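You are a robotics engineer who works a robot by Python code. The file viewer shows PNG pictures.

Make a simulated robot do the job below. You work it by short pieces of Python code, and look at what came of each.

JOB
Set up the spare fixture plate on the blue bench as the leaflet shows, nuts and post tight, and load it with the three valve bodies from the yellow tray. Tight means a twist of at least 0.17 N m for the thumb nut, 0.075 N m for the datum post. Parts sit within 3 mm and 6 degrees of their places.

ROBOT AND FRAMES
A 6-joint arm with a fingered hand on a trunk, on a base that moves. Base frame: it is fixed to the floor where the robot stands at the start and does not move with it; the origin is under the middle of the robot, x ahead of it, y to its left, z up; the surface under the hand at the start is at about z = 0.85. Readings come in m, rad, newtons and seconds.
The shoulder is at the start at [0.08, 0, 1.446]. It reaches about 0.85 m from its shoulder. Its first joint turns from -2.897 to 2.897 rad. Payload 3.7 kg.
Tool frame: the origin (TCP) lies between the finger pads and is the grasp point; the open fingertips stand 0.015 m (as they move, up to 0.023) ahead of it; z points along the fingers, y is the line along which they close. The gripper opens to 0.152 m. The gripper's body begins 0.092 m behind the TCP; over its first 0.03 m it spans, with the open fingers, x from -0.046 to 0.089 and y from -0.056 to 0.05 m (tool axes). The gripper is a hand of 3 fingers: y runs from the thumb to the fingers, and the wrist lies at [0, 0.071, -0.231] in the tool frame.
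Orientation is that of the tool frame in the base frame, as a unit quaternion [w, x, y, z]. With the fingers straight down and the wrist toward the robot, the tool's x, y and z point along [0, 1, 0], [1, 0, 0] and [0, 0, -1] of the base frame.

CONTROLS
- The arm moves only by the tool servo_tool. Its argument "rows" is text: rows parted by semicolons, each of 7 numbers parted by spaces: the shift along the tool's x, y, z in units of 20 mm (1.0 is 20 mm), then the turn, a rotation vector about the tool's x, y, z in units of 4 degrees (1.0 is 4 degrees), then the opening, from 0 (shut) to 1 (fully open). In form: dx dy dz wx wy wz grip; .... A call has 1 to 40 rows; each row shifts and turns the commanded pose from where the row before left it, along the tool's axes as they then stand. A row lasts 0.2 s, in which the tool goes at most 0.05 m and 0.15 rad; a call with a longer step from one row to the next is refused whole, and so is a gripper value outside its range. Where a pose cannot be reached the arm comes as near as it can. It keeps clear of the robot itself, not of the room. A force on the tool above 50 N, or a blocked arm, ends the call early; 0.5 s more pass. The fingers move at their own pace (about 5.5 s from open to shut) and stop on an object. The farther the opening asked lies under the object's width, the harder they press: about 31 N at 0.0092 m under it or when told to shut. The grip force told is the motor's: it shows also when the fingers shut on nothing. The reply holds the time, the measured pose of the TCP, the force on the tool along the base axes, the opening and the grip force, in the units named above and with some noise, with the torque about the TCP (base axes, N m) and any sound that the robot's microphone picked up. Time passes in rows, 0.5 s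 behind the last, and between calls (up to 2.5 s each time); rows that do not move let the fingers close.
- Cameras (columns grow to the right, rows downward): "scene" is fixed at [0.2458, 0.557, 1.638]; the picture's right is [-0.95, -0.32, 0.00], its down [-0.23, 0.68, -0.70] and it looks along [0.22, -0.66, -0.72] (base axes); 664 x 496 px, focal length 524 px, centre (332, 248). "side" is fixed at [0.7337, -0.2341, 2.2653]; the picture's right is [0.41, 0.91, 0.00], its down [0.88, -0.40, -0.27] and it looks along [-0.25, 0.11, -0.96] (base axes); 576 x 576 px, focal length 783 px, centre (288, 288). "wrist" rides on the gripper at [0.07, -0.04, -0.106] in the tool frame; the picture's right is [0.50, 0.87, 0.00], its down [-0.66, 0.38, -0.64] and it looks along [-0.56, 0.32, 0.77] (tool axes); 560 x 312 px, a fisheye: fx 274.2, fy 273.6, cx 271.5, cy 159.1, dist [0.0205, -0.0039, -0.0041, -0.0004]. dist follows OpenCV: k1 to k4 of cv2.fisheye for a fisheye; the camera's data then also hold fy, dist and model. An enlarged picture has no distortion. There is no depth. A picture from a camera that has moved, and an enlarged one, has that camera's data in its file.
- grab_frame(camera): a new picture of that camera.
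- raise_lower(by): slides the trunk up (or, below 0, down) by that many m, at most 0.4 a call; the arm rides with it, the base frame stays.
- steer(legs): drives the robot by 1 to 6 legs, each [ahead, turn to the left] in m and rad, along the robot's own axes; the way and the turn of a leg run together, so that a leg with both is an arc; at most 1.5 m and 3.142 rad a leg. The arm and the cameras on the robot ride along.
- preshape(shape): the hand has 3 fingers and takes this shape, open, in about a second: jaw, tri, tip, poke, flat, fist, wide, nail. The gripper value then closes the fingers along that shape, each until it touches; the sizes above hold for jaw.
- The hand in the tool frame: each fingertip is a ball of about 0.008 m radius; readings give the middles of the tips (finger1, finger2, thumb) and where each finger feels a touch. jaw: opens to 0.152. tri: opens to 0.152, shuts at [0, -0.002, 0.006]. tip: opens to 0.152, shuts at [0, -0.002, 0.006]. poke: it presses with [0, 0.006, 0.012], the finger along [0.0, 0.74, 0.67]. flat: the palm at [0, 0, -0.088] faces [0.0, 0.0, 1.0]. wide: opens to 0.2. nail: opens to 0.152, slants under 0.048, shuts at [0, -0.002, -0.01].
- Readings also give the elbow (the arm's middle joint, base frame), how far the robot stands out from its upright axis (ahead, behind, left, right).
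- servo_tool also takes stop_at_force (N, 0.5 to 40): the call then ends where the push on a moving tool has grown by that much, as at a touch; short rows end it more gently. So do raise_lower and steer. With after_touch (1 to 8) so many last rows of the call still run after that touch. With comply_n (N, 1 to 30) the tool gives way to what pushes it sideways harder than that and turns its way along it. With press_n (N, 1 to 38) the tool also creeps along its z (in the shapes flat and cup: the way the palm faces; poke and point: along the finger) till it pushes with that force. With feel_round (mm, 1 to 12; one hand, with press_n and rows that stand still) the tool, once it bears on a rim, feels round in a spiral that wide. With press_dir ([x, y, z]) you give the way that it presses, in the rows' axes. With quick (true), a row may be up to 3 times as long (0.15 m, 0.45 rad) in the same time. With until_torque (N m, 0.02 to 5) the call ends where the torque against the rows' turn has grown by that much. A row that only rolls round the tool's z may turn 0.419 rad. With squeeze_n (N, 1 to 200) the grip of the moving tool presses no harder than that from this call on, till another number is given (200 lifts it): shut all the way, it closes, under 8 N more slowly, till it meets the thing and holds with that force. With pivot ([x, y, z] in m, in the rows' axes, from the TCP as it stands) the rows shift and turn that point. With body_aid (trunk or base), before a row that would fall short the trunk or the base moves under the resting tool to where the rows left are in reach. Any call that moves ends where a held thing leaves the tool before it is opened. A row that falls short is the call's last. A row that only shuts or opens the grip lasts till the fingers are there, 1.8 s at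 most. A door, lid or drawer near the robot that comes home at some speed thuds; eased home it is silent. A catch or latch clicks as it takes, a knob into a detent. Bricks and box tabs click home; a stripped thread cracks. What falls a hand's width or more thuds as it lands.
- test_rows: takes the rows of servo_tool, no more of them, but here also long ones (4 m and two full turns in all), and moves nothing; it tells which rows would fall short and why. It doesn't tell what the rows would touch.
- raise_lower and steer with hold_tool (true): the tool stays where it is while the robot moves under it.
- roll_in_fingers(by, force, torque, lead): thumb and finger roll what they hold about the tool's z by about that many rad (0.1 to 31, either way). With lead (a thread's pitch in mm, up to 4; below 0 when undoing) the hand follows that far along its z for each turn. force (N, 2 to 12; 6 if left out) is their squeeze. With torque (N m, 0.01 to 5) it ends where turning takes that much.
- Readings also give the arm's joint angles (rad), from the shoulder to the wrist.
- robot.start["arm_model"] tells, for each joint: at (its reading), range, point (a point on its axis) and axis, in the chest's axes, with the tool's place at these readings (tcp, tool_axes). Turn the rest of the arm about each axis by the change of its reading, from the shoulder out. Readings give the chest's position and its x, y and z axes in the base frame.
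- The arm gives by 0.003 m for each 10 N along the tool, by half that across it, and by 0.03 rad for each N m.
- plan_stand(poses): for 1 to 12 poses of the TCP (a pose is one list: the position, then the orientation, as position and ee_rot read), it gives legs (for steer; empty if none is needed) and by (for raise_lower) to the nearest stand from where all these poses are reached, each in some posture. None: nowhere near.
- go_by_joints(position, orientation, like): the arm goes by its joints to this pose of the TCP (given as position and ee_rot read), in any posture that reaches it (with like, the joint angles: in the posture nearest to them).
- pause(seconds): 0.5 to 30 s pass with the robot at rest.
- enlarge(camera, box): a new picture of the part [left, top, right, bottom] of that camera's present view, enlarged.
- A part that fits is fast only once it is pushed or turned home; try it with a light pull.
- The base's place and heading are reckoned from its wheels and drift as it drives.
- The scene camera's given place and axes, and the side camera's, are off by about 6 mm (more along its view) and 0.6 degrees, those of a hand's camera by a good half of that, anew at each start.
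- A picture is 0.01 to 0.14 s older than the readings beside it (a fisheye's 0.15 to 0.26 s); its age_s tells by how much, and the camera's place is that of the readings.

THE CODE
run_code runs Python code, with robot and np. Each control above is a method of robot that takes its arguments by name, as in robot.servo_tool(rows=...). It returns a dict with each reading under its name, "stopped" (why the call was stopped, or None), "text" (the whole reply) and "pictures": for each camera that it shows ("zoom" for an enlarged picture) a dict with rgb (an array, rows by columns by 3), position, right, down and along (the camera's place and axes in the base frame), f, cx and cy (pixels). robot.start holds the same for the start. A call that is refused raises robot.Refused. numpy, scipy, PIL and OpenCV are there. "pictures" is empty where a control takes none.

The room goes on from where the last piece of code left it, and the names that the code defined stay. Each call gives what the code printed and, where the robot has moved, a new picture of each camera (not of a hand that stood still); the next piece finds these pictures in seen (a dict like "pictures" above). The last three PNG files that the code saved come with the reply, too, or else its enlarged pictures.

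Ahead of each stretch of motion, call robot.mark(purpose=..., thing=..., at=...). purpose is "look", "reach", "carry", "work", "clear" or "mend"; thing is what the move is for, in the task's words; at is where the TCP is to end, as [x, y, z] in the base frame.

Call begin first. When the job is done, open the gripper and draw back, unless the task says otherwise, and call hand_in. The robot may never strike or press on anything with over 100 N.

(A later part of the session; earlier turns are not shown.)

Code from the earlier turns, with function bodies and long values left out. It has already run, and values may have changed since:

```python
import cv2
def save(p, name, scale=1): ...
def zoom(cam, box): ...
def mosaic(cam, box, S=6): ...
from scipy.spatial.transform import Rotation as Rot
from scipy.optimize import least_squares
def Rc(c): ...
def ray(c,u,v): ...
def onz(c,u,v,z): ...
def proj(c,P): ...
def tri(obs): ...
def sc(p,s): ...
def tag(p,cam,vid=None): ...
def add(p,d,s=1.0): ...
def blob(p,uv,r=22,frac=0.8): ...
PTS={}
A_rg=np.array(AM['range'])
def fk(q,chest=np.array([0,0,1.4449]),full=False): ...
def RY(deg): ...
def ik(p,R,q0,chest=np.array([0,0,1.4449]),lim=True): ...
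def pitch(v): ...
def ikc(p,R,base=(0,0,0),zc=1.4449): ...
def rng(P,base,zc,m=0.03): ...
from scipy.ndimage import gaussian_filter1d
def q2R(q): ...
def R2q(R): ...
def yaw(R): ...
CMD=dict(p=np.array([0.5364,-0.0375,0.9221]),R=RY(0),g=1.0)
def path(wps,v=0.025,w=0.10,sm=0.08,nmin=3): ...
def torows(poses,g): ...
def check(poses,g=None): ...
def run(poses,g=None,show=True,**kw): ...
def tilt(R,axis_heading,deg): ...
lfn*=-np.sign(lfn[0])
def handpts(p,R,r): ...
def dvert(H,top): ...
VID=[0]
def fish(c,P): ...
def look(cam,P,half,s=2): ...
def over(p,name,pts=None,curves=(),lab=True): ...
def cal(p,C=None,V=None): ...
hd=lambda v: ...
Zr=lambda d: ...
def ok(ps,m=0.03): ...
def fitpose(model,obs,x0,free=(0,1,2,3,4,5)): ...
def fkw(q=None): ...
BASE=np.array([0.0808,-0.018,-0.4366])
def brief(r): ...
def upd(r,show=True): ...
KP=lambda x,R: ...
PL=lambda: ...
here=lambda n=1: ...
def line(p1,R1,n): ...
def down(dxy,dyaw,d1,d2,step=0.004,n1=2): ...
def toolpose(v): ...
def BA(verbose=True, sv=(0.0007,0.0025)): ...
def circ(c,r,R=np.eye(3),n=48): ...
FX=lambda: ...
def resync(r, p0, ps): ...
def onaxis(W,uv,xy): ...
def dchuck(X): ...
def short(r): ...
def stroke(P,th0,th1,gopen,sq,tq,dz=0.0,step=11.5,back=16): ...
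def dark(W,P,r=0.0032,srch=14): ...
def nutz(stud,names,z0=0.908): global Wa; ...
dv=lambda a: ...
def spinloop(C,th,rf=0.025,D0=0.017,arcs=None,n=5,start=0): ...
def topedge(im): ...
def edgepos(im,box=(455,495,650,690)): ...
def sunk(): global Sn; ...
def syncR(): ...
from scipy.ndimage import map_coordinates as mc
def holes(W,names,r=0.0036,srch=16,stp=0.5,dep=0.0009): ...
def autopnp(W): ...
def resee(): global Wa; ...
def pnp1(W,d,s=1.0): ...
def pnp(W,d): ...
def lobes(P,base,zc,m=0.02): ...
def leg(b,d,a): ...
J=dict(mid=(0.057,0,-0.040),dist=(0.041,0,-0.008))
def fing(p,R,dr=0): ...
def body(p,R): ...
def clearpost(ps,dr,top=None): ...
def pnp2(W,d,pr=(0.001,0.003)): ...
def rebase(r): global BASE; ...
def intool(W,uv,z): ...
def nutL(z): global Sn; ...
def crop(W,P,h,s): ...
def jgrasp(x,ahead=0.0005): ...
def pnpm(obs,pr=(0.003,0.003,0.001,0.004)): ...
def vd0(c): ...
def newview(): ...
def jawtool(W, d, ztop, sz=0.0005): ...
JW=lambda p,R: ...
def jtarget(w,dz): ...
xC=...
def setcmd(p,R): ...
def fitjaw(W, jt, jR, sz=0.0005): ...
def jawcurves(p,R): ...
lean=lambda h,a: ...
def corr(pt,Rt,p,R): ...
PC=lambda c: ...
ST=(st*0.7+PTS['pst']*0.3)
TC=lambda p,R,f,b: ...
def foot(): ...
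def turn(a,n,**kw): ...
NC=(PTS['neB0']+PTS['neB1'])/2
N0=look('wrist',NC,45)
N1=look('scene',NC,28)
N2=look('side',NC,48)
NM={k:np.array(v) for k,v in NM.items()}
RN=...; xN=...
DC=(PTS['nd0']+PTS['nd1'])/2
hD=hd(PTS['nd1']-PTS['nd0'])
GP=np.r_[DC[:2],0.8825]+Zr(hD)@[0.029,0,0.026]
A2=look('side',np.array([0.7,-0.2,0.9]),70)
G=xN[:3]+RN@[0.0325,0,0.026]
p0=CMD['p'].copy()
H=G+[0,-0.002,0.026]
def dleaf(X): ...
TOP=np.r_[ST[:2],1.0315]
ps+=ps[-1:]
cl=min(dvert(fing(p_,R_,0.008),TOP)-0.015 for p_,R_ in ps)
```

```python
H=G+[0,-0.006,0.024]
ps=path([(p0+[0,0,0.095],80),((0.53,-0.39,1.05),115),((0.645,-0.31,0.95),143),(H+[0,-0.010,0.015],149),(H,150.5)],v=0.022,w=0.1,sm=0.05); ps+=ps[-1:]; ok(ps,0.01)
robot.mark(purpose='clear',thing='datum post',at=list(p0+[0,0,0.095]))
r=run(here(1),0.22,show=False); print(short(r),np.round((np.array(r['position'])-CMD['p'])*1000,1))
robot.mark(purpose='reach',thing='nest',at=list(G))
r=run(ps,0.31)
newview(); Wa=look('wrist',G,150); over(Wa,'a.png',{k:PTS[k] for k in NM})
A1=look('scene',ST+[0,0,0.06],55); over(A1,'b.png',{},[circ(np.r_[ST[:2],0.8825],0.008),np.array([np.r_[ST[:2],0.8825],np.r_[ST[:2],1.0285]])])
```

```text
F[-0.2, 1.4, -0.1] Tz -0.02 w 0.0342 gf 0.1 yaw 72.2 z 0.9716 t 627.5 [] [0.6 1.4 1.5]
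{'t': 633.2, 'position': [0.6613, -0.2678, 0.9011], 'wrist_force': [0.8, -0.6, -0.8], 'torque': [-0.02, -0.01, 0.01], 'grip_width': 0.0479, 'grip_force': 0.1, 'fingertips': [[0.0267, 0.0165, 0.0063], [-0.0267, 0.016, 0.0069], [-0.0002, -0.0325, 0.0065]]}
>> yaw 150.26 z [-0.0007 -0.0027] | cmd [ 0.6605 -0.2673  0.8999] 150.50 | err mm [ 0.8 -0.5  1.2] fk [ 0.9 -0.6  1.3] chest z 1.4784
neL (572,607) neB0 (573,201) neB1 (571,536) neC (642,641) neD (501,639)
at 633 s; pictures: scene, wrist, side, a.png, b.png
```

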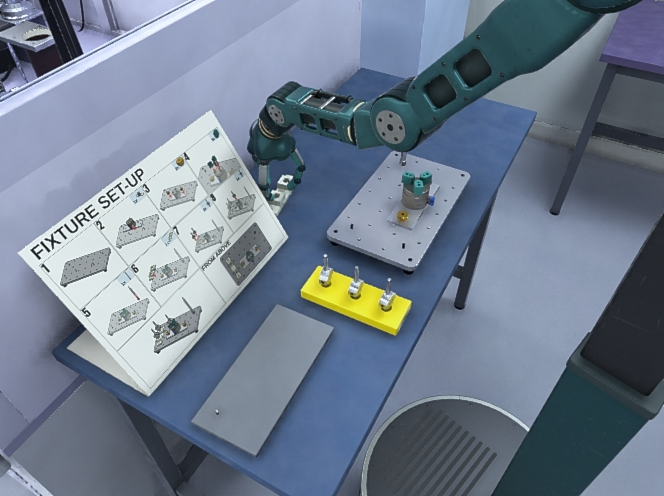

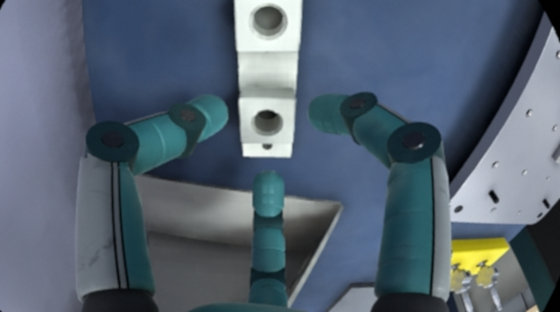

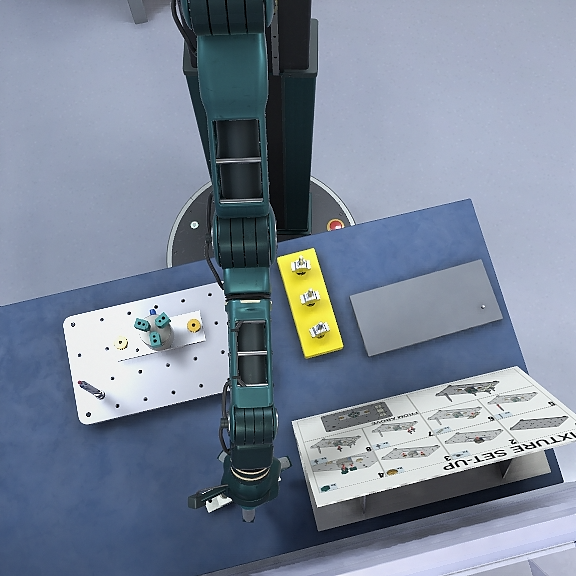

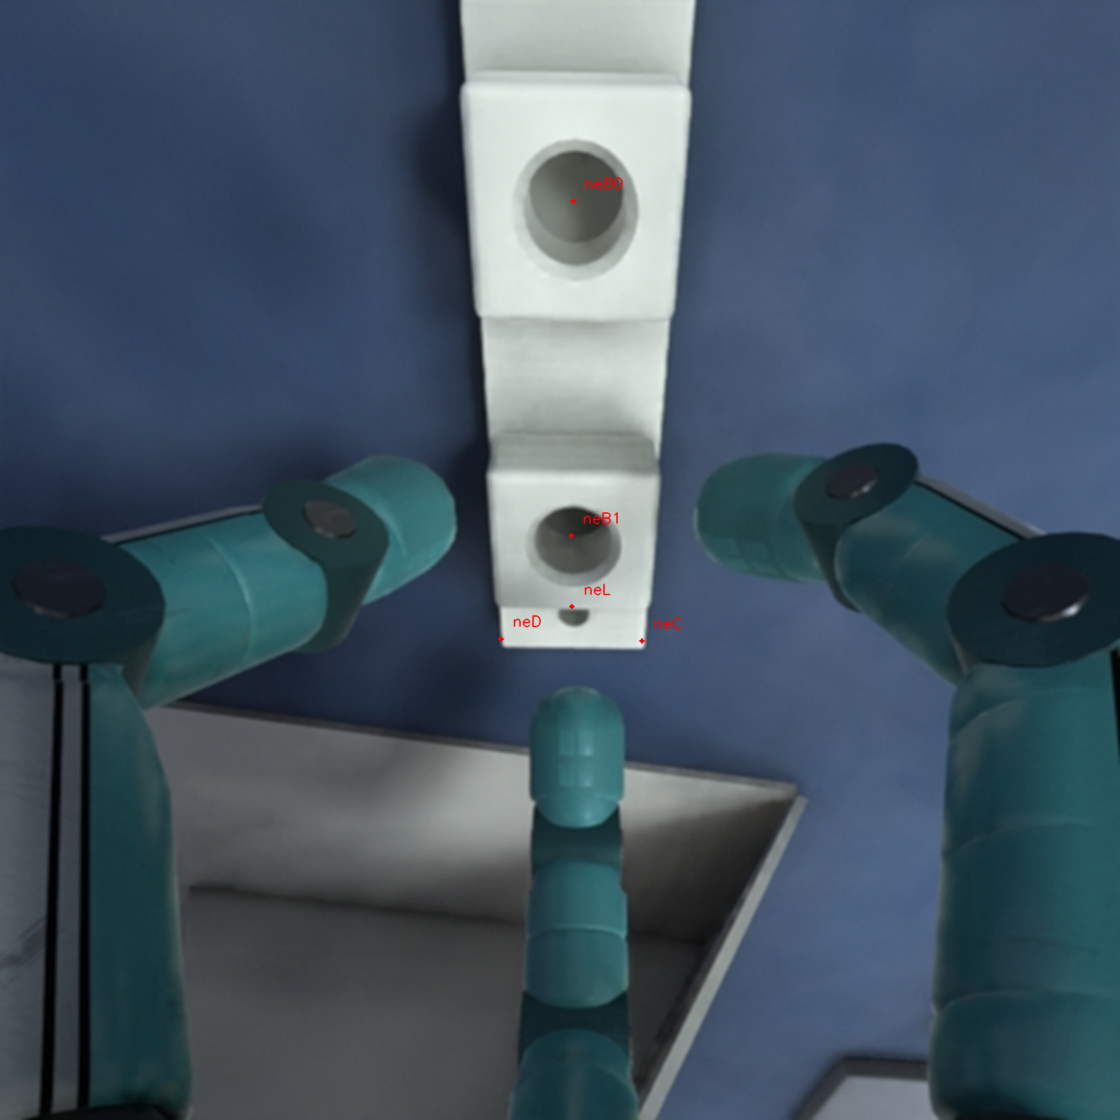

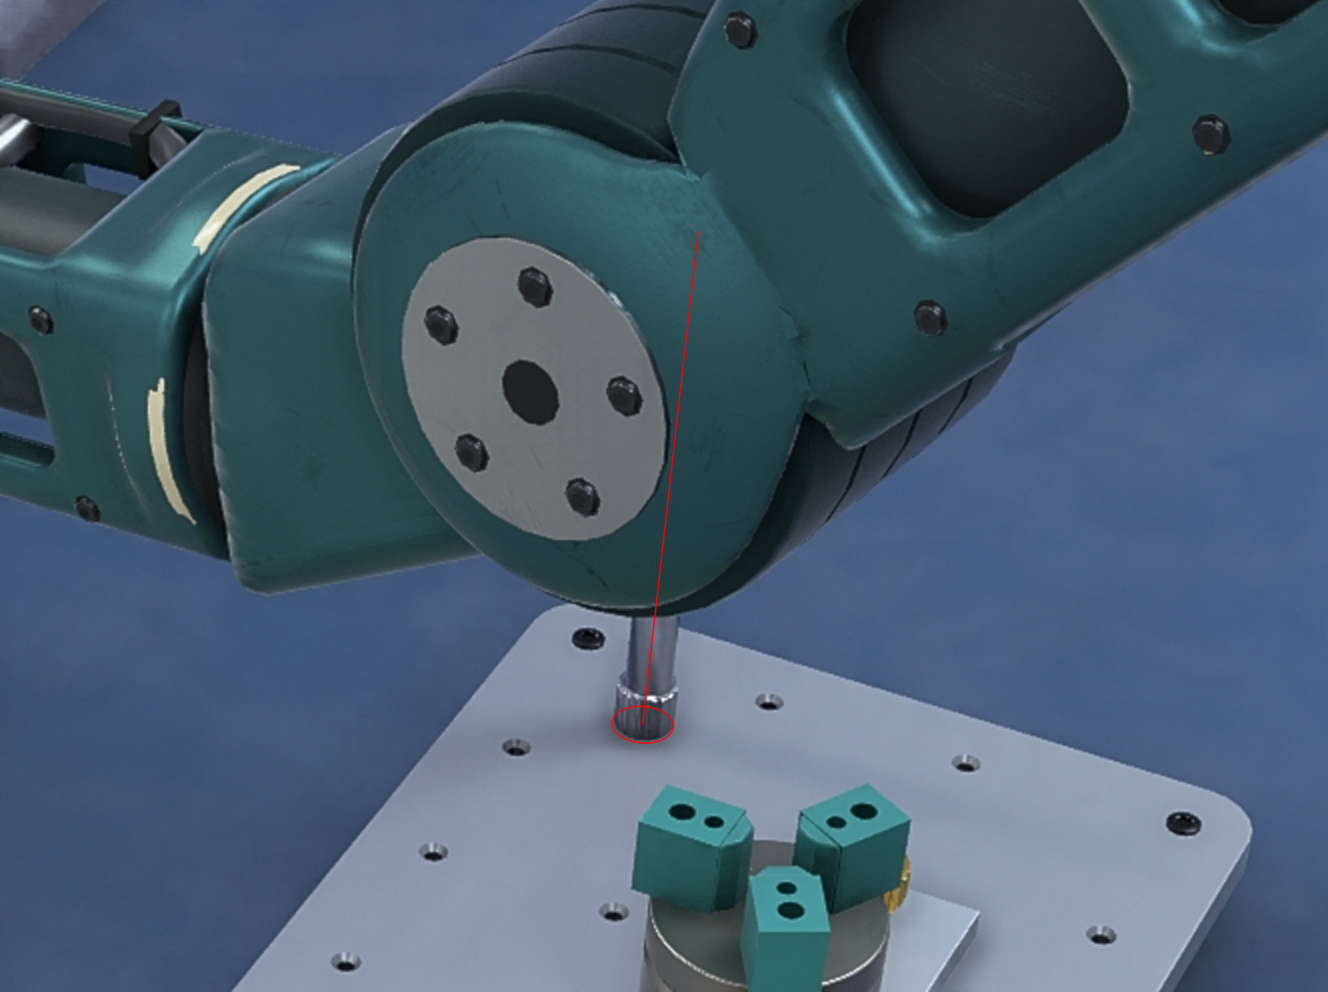

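```python
def edgefit(curves,views,t,Ro,sig=(.005,.005,.003,.05,.05,.1),rads=(12,7,4,3),thr=0.3,piv=np.zeros(3)):
    cs=[(cal({k:x for k,x in W.items() if k!='rgb'}),cv2.GaussianBlur(W['rgb'].astype(np.float32),(0,0),1.2),ids) for W,ids in views]; sig=np.array(sig); y=np.zeros(6)
    def tf(y,M): x=y*sig; return t+Ro@piv+x[:3]+(M-piv)@(Rot.from_rotvec(x[3:]).as_matrix()@Ro).T
    for rad in rads:
        D=[]
        for c,g,ids in cs:
            Ms,Ts,Ns=[],[],[]
            for n in ids:
                M=curves[n]; E=proj(c,tf(y,M)); tt=np.gradient(E,axis=0); N_=np.c_[tt[:,1],-tt[:,0]]; N_/=np.linalg.norm(N_,axis=1)[:,None]
                o=np.arange(-rad,rad+.01,0.25); X=E[:,None,:]+N_[:,None,:]*o[None,:,None]-0.5
                pr=np.stack([mc(g[...,k],[X[...,1],X[...,0]],order=1,mode='nearest') for k in range(3)],-1); gr=np.linalg.norm(np.gradient(gaussian_filter1d(pr,3,axis=1),axis=1),axis=2)
                i=np.argmax(gr,1); good=(gr.max(1)>thr)&(E.min(1)>3)&(E[:,0]<g.shape[1]-3)&(E[:,1]<g.shape[0]-3)
                Ms.append(M[good]); Ts.append((E+N_*o[i][:,None])[good]); Ns.append(N_[good])
            D.append((c,)+tuple(map(np.vstack,(Ms,Ts,Ns))))
        s=least_squares(lambda y:np.concatenate([((proj(c,tf(y,M))-T_)*N_).sum(1)/2 for c,M,T_,N_ in D]+[y]),y,loss='soft_l1'); y=s.x
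    x=y*sig; R2=Rot.from_rotvec(x[3:]).as_matrix()@Ro; t2=t+Ro@piv+x[:3]-R2@piv
    print('  moved',np.round(x[:3]*1000,2),np.round(np.degrees(x[3:]),2),'med %.2f n %d'%(2*np.median(np.abs(s.fun)),len(s.fun)))
    return t2,R2
sg=lambda a,b,n=10:np.linspace(np.array(a,float),np.array(b,float),n)
NCV=dict(o0=circ(NM['neB0'],0.0095,n=33),o1=circ(NM['neB1'],0.0095,n=33),i0=circ(NM['neB0']-[0,0,0.002],0.0077,n=33),i1=circ(NM['neB1']-[0,0,0.002],0.0077,n=33),
 hR=circ(NM['neR'],0.0036,n=21),hL=circ(NM['neL'],0.0036,n=21),eL=sg([.068,-.015,.008],[.068,.015,.008]),eR=sg([-.068,-.015,.008],[-.068,.015,.008]),
 ma=sg([-.008,.017,.008],[.011,.017,.008]),mb=sg([-.008,-.017,.008],[.011,-.017,.008]),ra=sg([-.066,.017,.008],[-.047,.017,.008]),rb=sg([-.066,-.017,.008],[-.047,-.017,.008]),
 la=sg([.066,.017,.008],[.058,.017,.008],5),lb=sg([.066,-.017,.008],[.058,-.017,.008],5))
p,R=pnpm([(Wa,dict(neB0=(575.5,212),neB1=(574,546.5),neC=(645,648),neD=(502,647),neL=(574,615)))])
t2,R2=edgefit(NCV,[(Wa,['o0','o1','eL','ma','mb','ra','rb','la','lb'])],xN[:3],RN,sig=(.003,.003,.003,.005,.005,.02),rads=(4,3),piv=NM['neB1'])
over(Wa,'a.png',{},[t2+M@R2.T for M in NCV.values()]); print(t2+R2@[0.0325,0,0.026]-p,hd(R2[:,0]))
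```

```text
res [-0.   0.4 -0.3 -1.4 -0.7  0.8  1.1  0.2 -0.  -0.2] tool [ 0.6601 -0.2665  0.8996] [-0.0011 -0.0032] 150.3 vs cmd [-0.4  0.8 -0.2] vs reading [-1.2  1.3 -1.5]
  moved [0.08 0.19 0.16] [-0.13  0.01 -0.03] med 0.48 n 119
[ 0.0005  0.0054 -0.0236] 89.52857545509896
at 633 s; pictures: a.png
```

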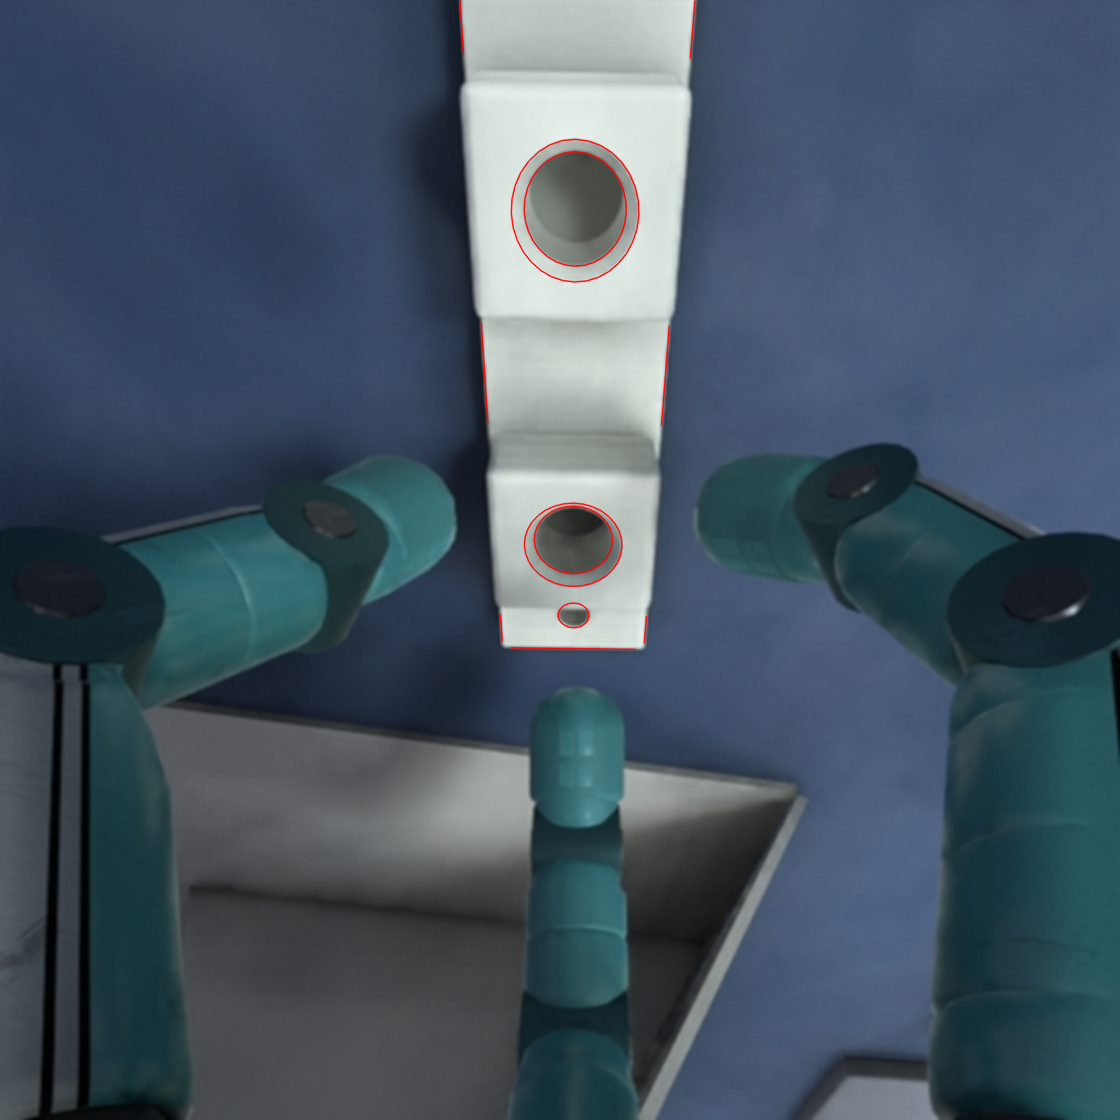

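```python
NCV.update(o0=circ(NM['neB0'],0.00935,n=33),o1=circ(NM['neB1'],0.00935,n=33),i0=circ(NM['neB0']-[0,0,0.002],0.0075,n=33),i1=circ(NM['neB1']-[0,0,0.002],0.0075,n=33))
q=CMD['p']+[0.0005,0.0054,-0.0238]; Rq=RY(150.3)
ps=line(q+[0,0,0.014],Rq,2)+[(q+[0,0,z],Rq) for z in (0.009,0.004,0.001,0)]
r=run(ok(ps,0.02),0.31,stop_at_force=4,show=False); resync(r,None,None); print(short(r))
if not r['stopped']:
    r=run(here(4),0.0,squeeze_n=13)
newview(); Wa=look('wrist',G,150); p,R=toolpose(VID[0])
t2,R2=edgefit(NCV,[(Wa,['o0','o1','ma','mb','ra','rb'])],xN[:3],RN,sig=(.004,.004,.003,.03,.03,.05),rads=(20,12,6,3),piv=NM['neB1'])
over(Wa,'a.png',{},[t2+M@R2.T for M in NCV.values()]); nt=R.T@(t2-p); nR=R.T@R2; print(nt+nR@NM['neB1'],hd(R2[:,0]))
```

```text
F[0.5, 0.5, -0.7] Tz 0.00 w 0.0479 gf 0.1 yaw 150.3 z 0.8773 t 634.8 []
{'t': 637.3, 'position': [0.6623, -0.2619, 0.8773], 'wrist_force': [1.4, -1.0, 0.4], 'mean force': [0.03, 0.02, 0.06], 'torque': [0.02, -0.02, 0.04], 'grip_width': 0.0293, 'grip_force': 11.7, 'fingertips': [[0.0185, 0.0114, 0.0058], [-0.015, 0.0091, 0.0046], [-0.0007, -0.0239, 0.0066]], 'touch': [[0.0153, 0.0064, 0.0059], [-0.01, 0.0048, 0.0046], [0.0017, -0.0181, 0.0062]]}
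>> yaw 150.26 z [-0.0007 -0.0027] | cmd [ 0.661  -0.2619  0.8761] 150.30 | err mm [ 1.3 -0.   1.2] fk [ 2.8 -0.5  1.4] chest z 1.4784
  moved [0.8  2.16 0.59] [ 8.76 -4.92 -0.09] med 1.55 n 82
[ 0.0045 -0.0012  0.0018] 89.85048405186338
at 637 s; pictures: scene, wrist, side, a.png
```

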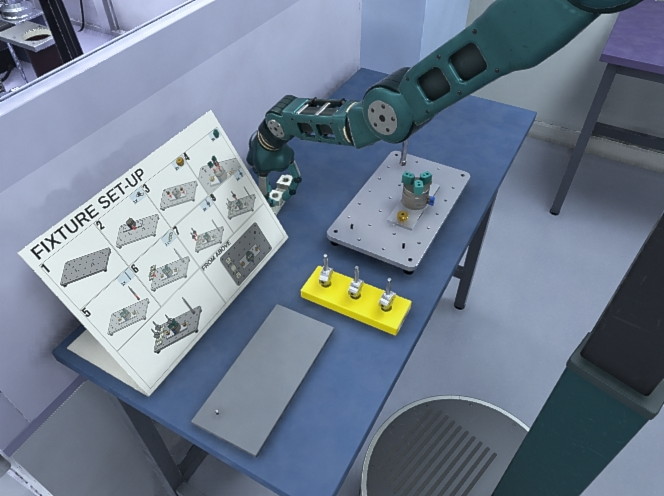

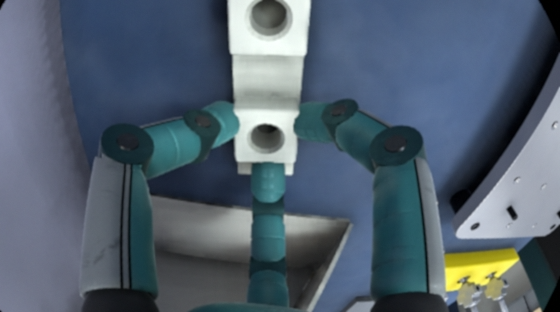

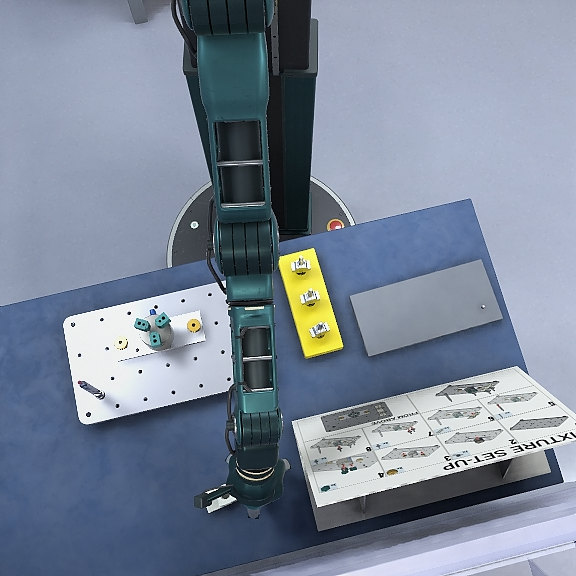

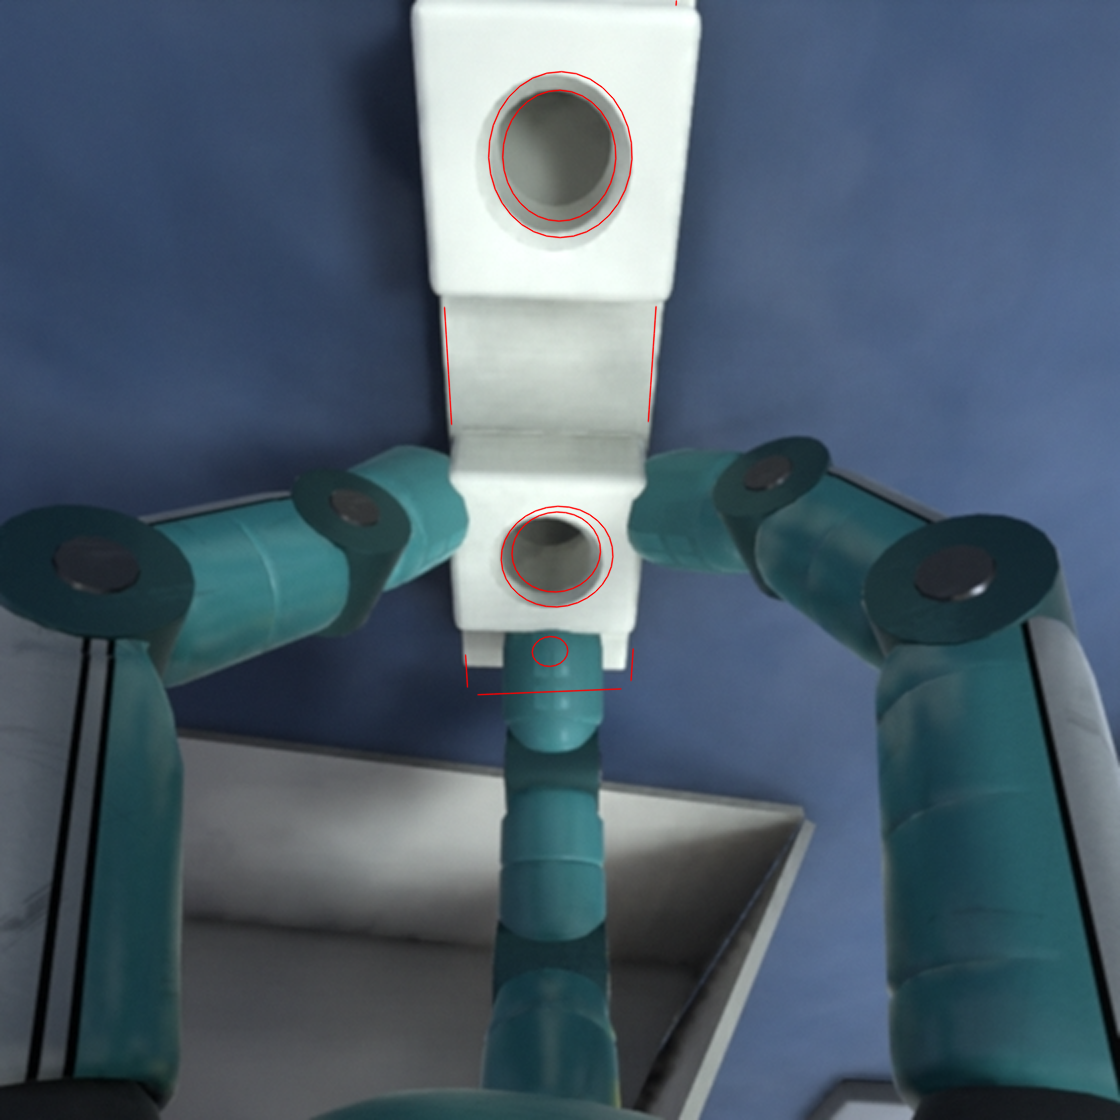

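```python
x_,R2=fitpose(NM,[(Wa,dict(neB0=(554.5,164),neB1=(548.5,566),neC=(626,670),neD=(467,666)))],xN,free=(0,1,2,3))
t2,R2=edgefit(NCV,[(Wa,['i0','i1','ma','mb'])],x_[:3],R2,sig=(.002,.002,.002,.005,.005,.02),rads=(4,3),piv=NM['neB1'])
nt=R.T@(t2-p); nR=R.T@R2; print(nt+nR@NM['neB1'],hd(R2[:,0]),R2[:,2])
robot.mark(purpose='carry',thing='nest',at=list(GP))
p0=CMD['p'].copy(); ps=[(p0+[0,-dy,dz],CMD['R']) for dy,dz in ((0,0.002),(0,0.006),(0.001,0.012),(0.003,0.018),(0.005,0.022),(0.005,0.022))]
r=run(ok(ps,0.02))
newview(); Wa=look('wrist',CMD['p'],150); p,R=toolpose(VID[0])
NW=lambda p,R:[p+(nt+M@nR.T)@R.T for M in NCV.values()]
over(Wa,'a.png',{},NW(p,R))
N1=look('scene',p+R@nt,35); over(N1,'b.png',{},NW(p,R))
```

```text
pose [ 0.6623 -0.2922  0.8524 89.0294  0.      0.    ] res [ 0.2  0.5 -0.5 -3.8  1.4  0.5 -1.   1.2]
  moved [ 0.34  0.4  -0.18] [-0.05  0.05 -0.19] med 0.85 n 92
[ 0.0038 -0.0029  0.    ] 88.84421665576524 [0.0009 0.0008 1.    ]
{'t': 638.8, 'position': [0.6633, -0.2664, 0.8985], 'wrist_force': [-0.2, 0.2, 0.1], 'torque': [0.01, 0.03, 0.02], 'grip_width': 0.0298, 'grip_force': 13.3, 'fingertips': [[0.0185, 0.0114, 0.0058], [-0.015, 0.0091, 0.0046], [-0.0007, -0.0239, 0.0066]], 'touch': [[0.0145, 0.0066, 0.0064], [-0.0107, 0.0044, 0.0047], [0.0009, -0.0181, 0.0049]]}
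>> yaw 150.26 z [0. 0.] | cmd [ 0.661  -0.2669  0.8981] 150.30 | err mm [2.3 0.5 0.4] fk [ 2.8 -1.1  1.4] chest z 1.4784
at 639 s; pictures: scene, wrist, side, a.png, b.png
```

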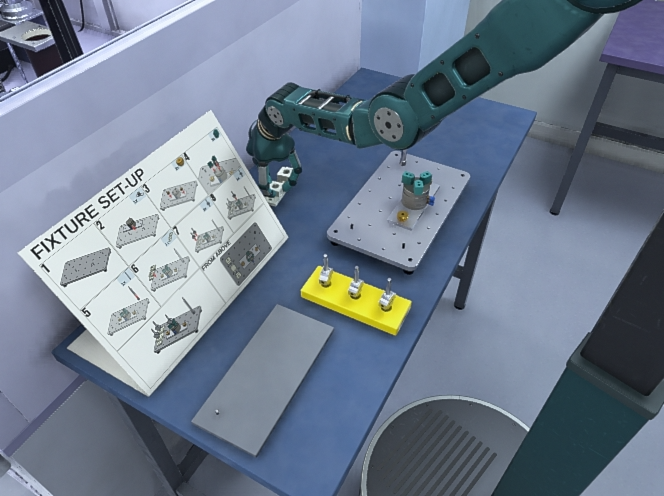

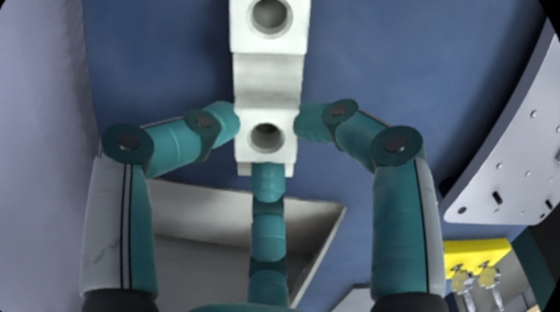

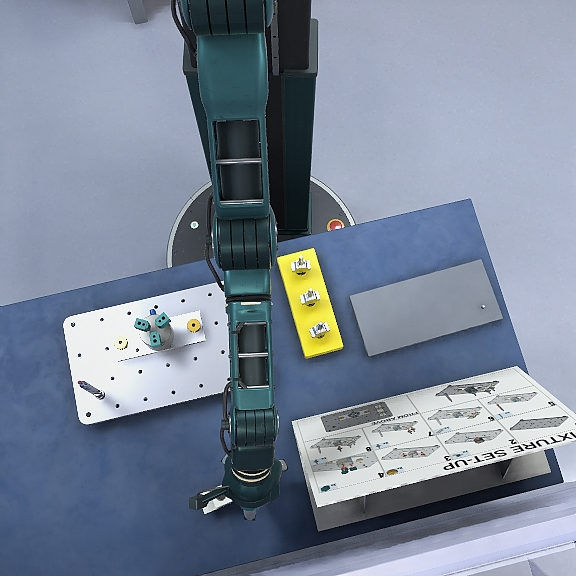

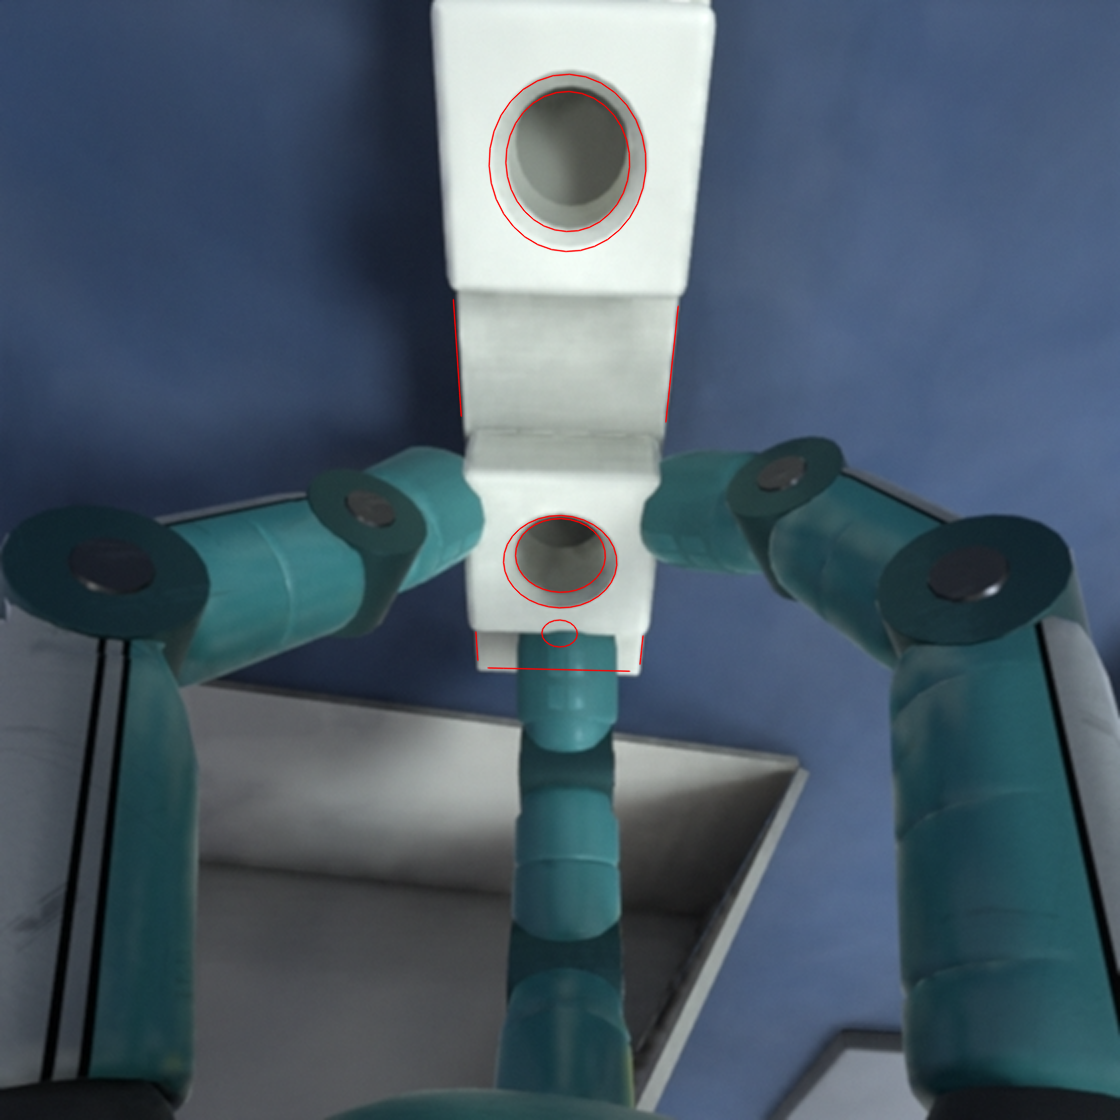

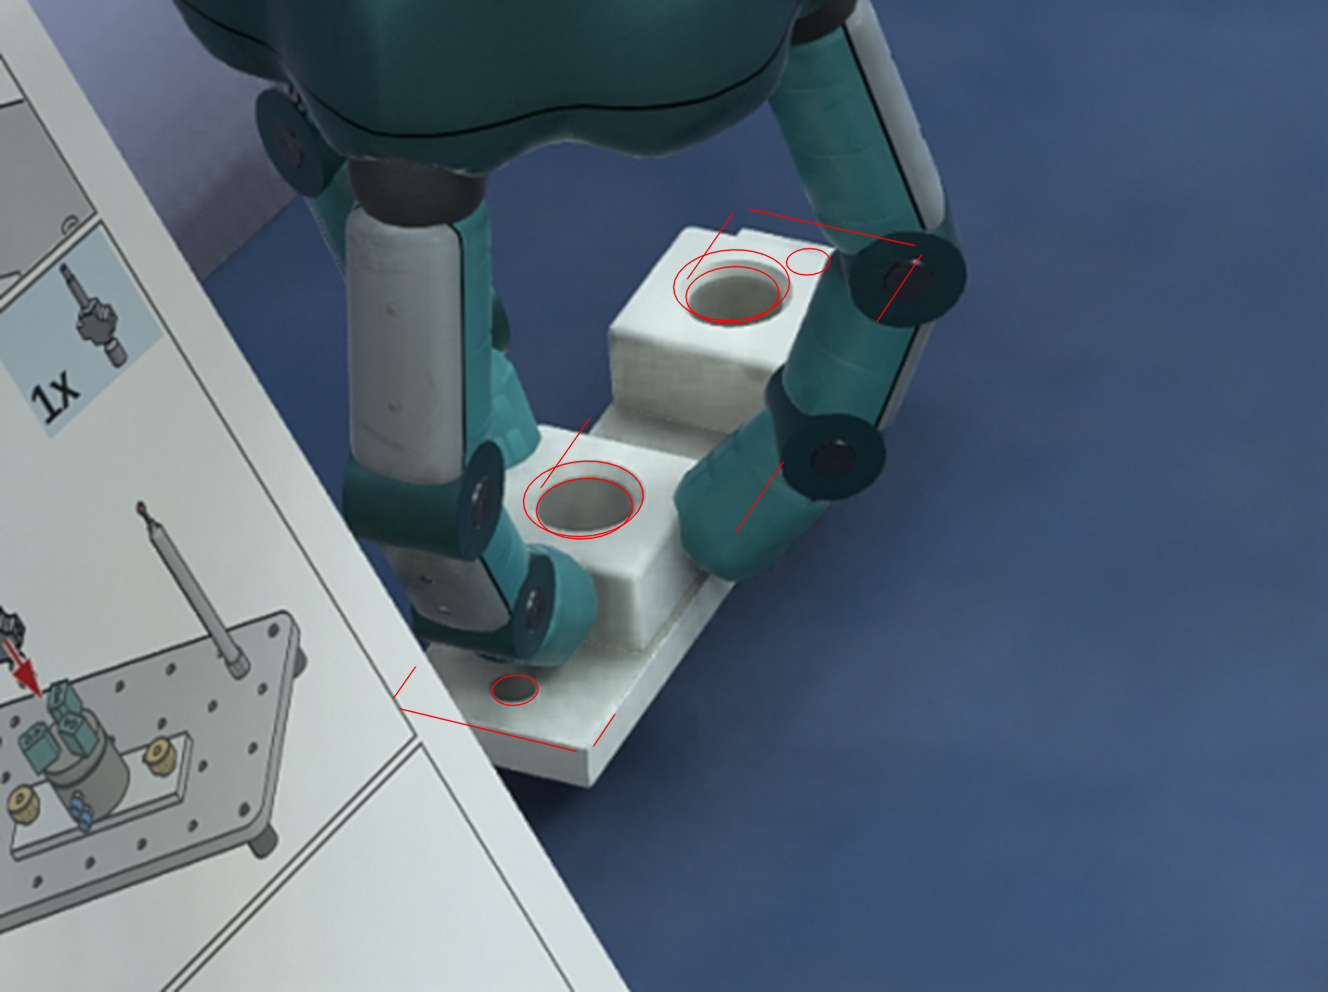

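```python
x_,R2=fitpose(NM,[(Wa,dict(neB0=(569,160),neB1=(561,562),neC=(640,675),neD=(478,671))),(N1,dict(neB0=(735,293),neB1=(585,497),neL=(515,688),neC=(590,752),neE=(742,229)))],np.r_[p+R@nt,89,0,0])
t2,R2=edgefit(NCV,[(Wa,['i0','i1','ma','mb'])],x_[:3],R2,sig=(.001,.001,.001,.005,.005,.02),rads=(4,3),piv=NM['neB1'])
nt=R.T@(t2-p); nR=R.T@R2; print(nt+nR@NM['neB1'],hd(R2[:,0]),R2[:,2])
def ntarget(dz):
    Rt=Zr(hD)@nR.T; return np.r_[DC[:2],0.8825+dz]-Rt@nt,Rt
for dz in (0,0.014,0.018,0.025):
    pt,Rt=ntarget(dz); q_,m_=ikc(pt,Rt,BASE,1.4784); print(pt,yaw(Rt),Rt[:2,2],q_,m_)
```

```text
pose [ 0.661  -0.2969  0.8729 88.6255  2.0661  0.635 ] res [ 0.4  0.4 -0.2 -1.7  0.4  0.8  0.8 -0.3 -0.3  2.6  0.3  1.8  0.5 -0.3 -1.6 -3.  -0.4 -2.3]
  moved [0.14 0.23 0.29] [-0.04 -0.07 -0.13] med 0.80 n 92
[ 0.0039 -0.0031  0.0001] 88.49031418473307 [ 0.0098 -0.0354  0.9993]
[ 0.4419 -0.2028  0.9064] 51.27089587259864 [-0.0364 -0.0049] [-0.1776  0.1163  0.      1.5553 -0.6975 -1.935  -1.3381] 0.07211694426747783
[ 0.4419 -0.2028  0.9204] 51.27089587259864 [-0.0364 -0.0049] [-0.1776  0.1161  0.      1.6086 -0.7115 -1.9755 -1.3752] 0.031647153616728874
[ 0.4419 -0.2028  0.9244] 51.27089587259864 [-0.0364 -0.0049] [-0.1776  0.1164  0.      1.6234 -0.7157 -1.9869 -1.386 ] 0.02025892287017439
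[ 0.4419 -0.2028  0.9314] 51.27089587259864 [-0.0364 -0.0049] [-0.1776  0.1174  0.      1.6486 -0.7236 -2.0066 -1.405 ] 0.0005090250752766146
at 639 s; pictures: none, as the robot has not moved
```

```python
pt,Rt=ntarget(0.0165); pt=pt+[0,0.0003,0.0007]; Rn=lambda th:Zr(th-yaw(Rt))@Rt
ps=path([((0.648,-0.285,0.928),Rn(143)),((0.60,-0.285,0.945),Rn(115)),((0.525,-0.245,0.948),Rn(72)),((0.462,-0.207,0.936),Rn(56)),(pt,Rt)],v=0.016,w=0.075,sm=0.08); ps+=ps[-1:]
print(len(ps)); ok(ps,0.012)
BX=np.array([[x,y,0] for x in np.linspace(-.068,.068,9) for y in (-.017,.017)])
print('leaf',min(dleaf(fing(p_,R_,0.0)).min()-0.015 for p_,R_ in ps),'chuck',min(np.hypot(*((p_+(nt+BX@nR.T)@R_.T)[:,:2]-xC[:2]).T).min() for p_,R_ in ps))
r=run(ps)
p,R=resee()
over(Wa,'a.png',{k:PTS[k] for k in ('nd0','nd1')},NW(p,R))
N1=look('scene',p+R@nt,45); over(N1,'b.png',{k:PTS[k] for k in ('nd0','nd1')},NW(p,R))
N2=look('side',p+R@nt,48); over(N2,'c.png',{k:PTS[k] for k in ('nd0','nd1')},NW(p,R))
for k,d_ in (('neR','nd0'),('neL','nd1')): print(k,p+R@(nt+nR@(NM[k]-[0,0,0.008]))-PTS[d_])
```

```text
31
leaf 0.019619198145973245 chuck 0.07753804626701775
{'t': 645.5, 'position': [0.4421, -0.2032, 0.9249], 'wrist_force': [0.0, -0.2, -0.8], 'torque': [0.01, -0.02, -0.01], 'grip_width': 0.0294, 'grip_force': 12.9, 'fingertips': [[0.0185, 0.0114, 0.0058], [-0.015, 0.0091, 0.0046], [-0.0003, -0.0232, 0.0049]], 'touch': [[0.0144, 0.0075, 0.0063], [-0.0114, 0.005, 0.0062], [0.0016, -0.0172, 0.0056]]}
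>> yaw 50.97 z [-0.033  -0.0032] | cmd [ 0.4419 -0.2025  0.9236] 51.27 | err mm [ 0.2 -0.7  1.3] fk [2.  0.  1.1] chest z 1.4784
  seen tool [ 0.4412 -0.2019  0.9244] [-0.0367 -0.0034] 51.1 vs cmd [-0.8  0.5  0.8] res 0.2 3
nd1 (558,588) 
nd0 (959,634) nd1 (387,421) 
nd0 (492,236) nd1 (661,975) 
neR [-0.0006  0.0011  0.0058]
neL [-0.0009  0.0008  0.0059]
at 645 s; pictures: scene, wrist, side, a.png, b.png, c.png
```

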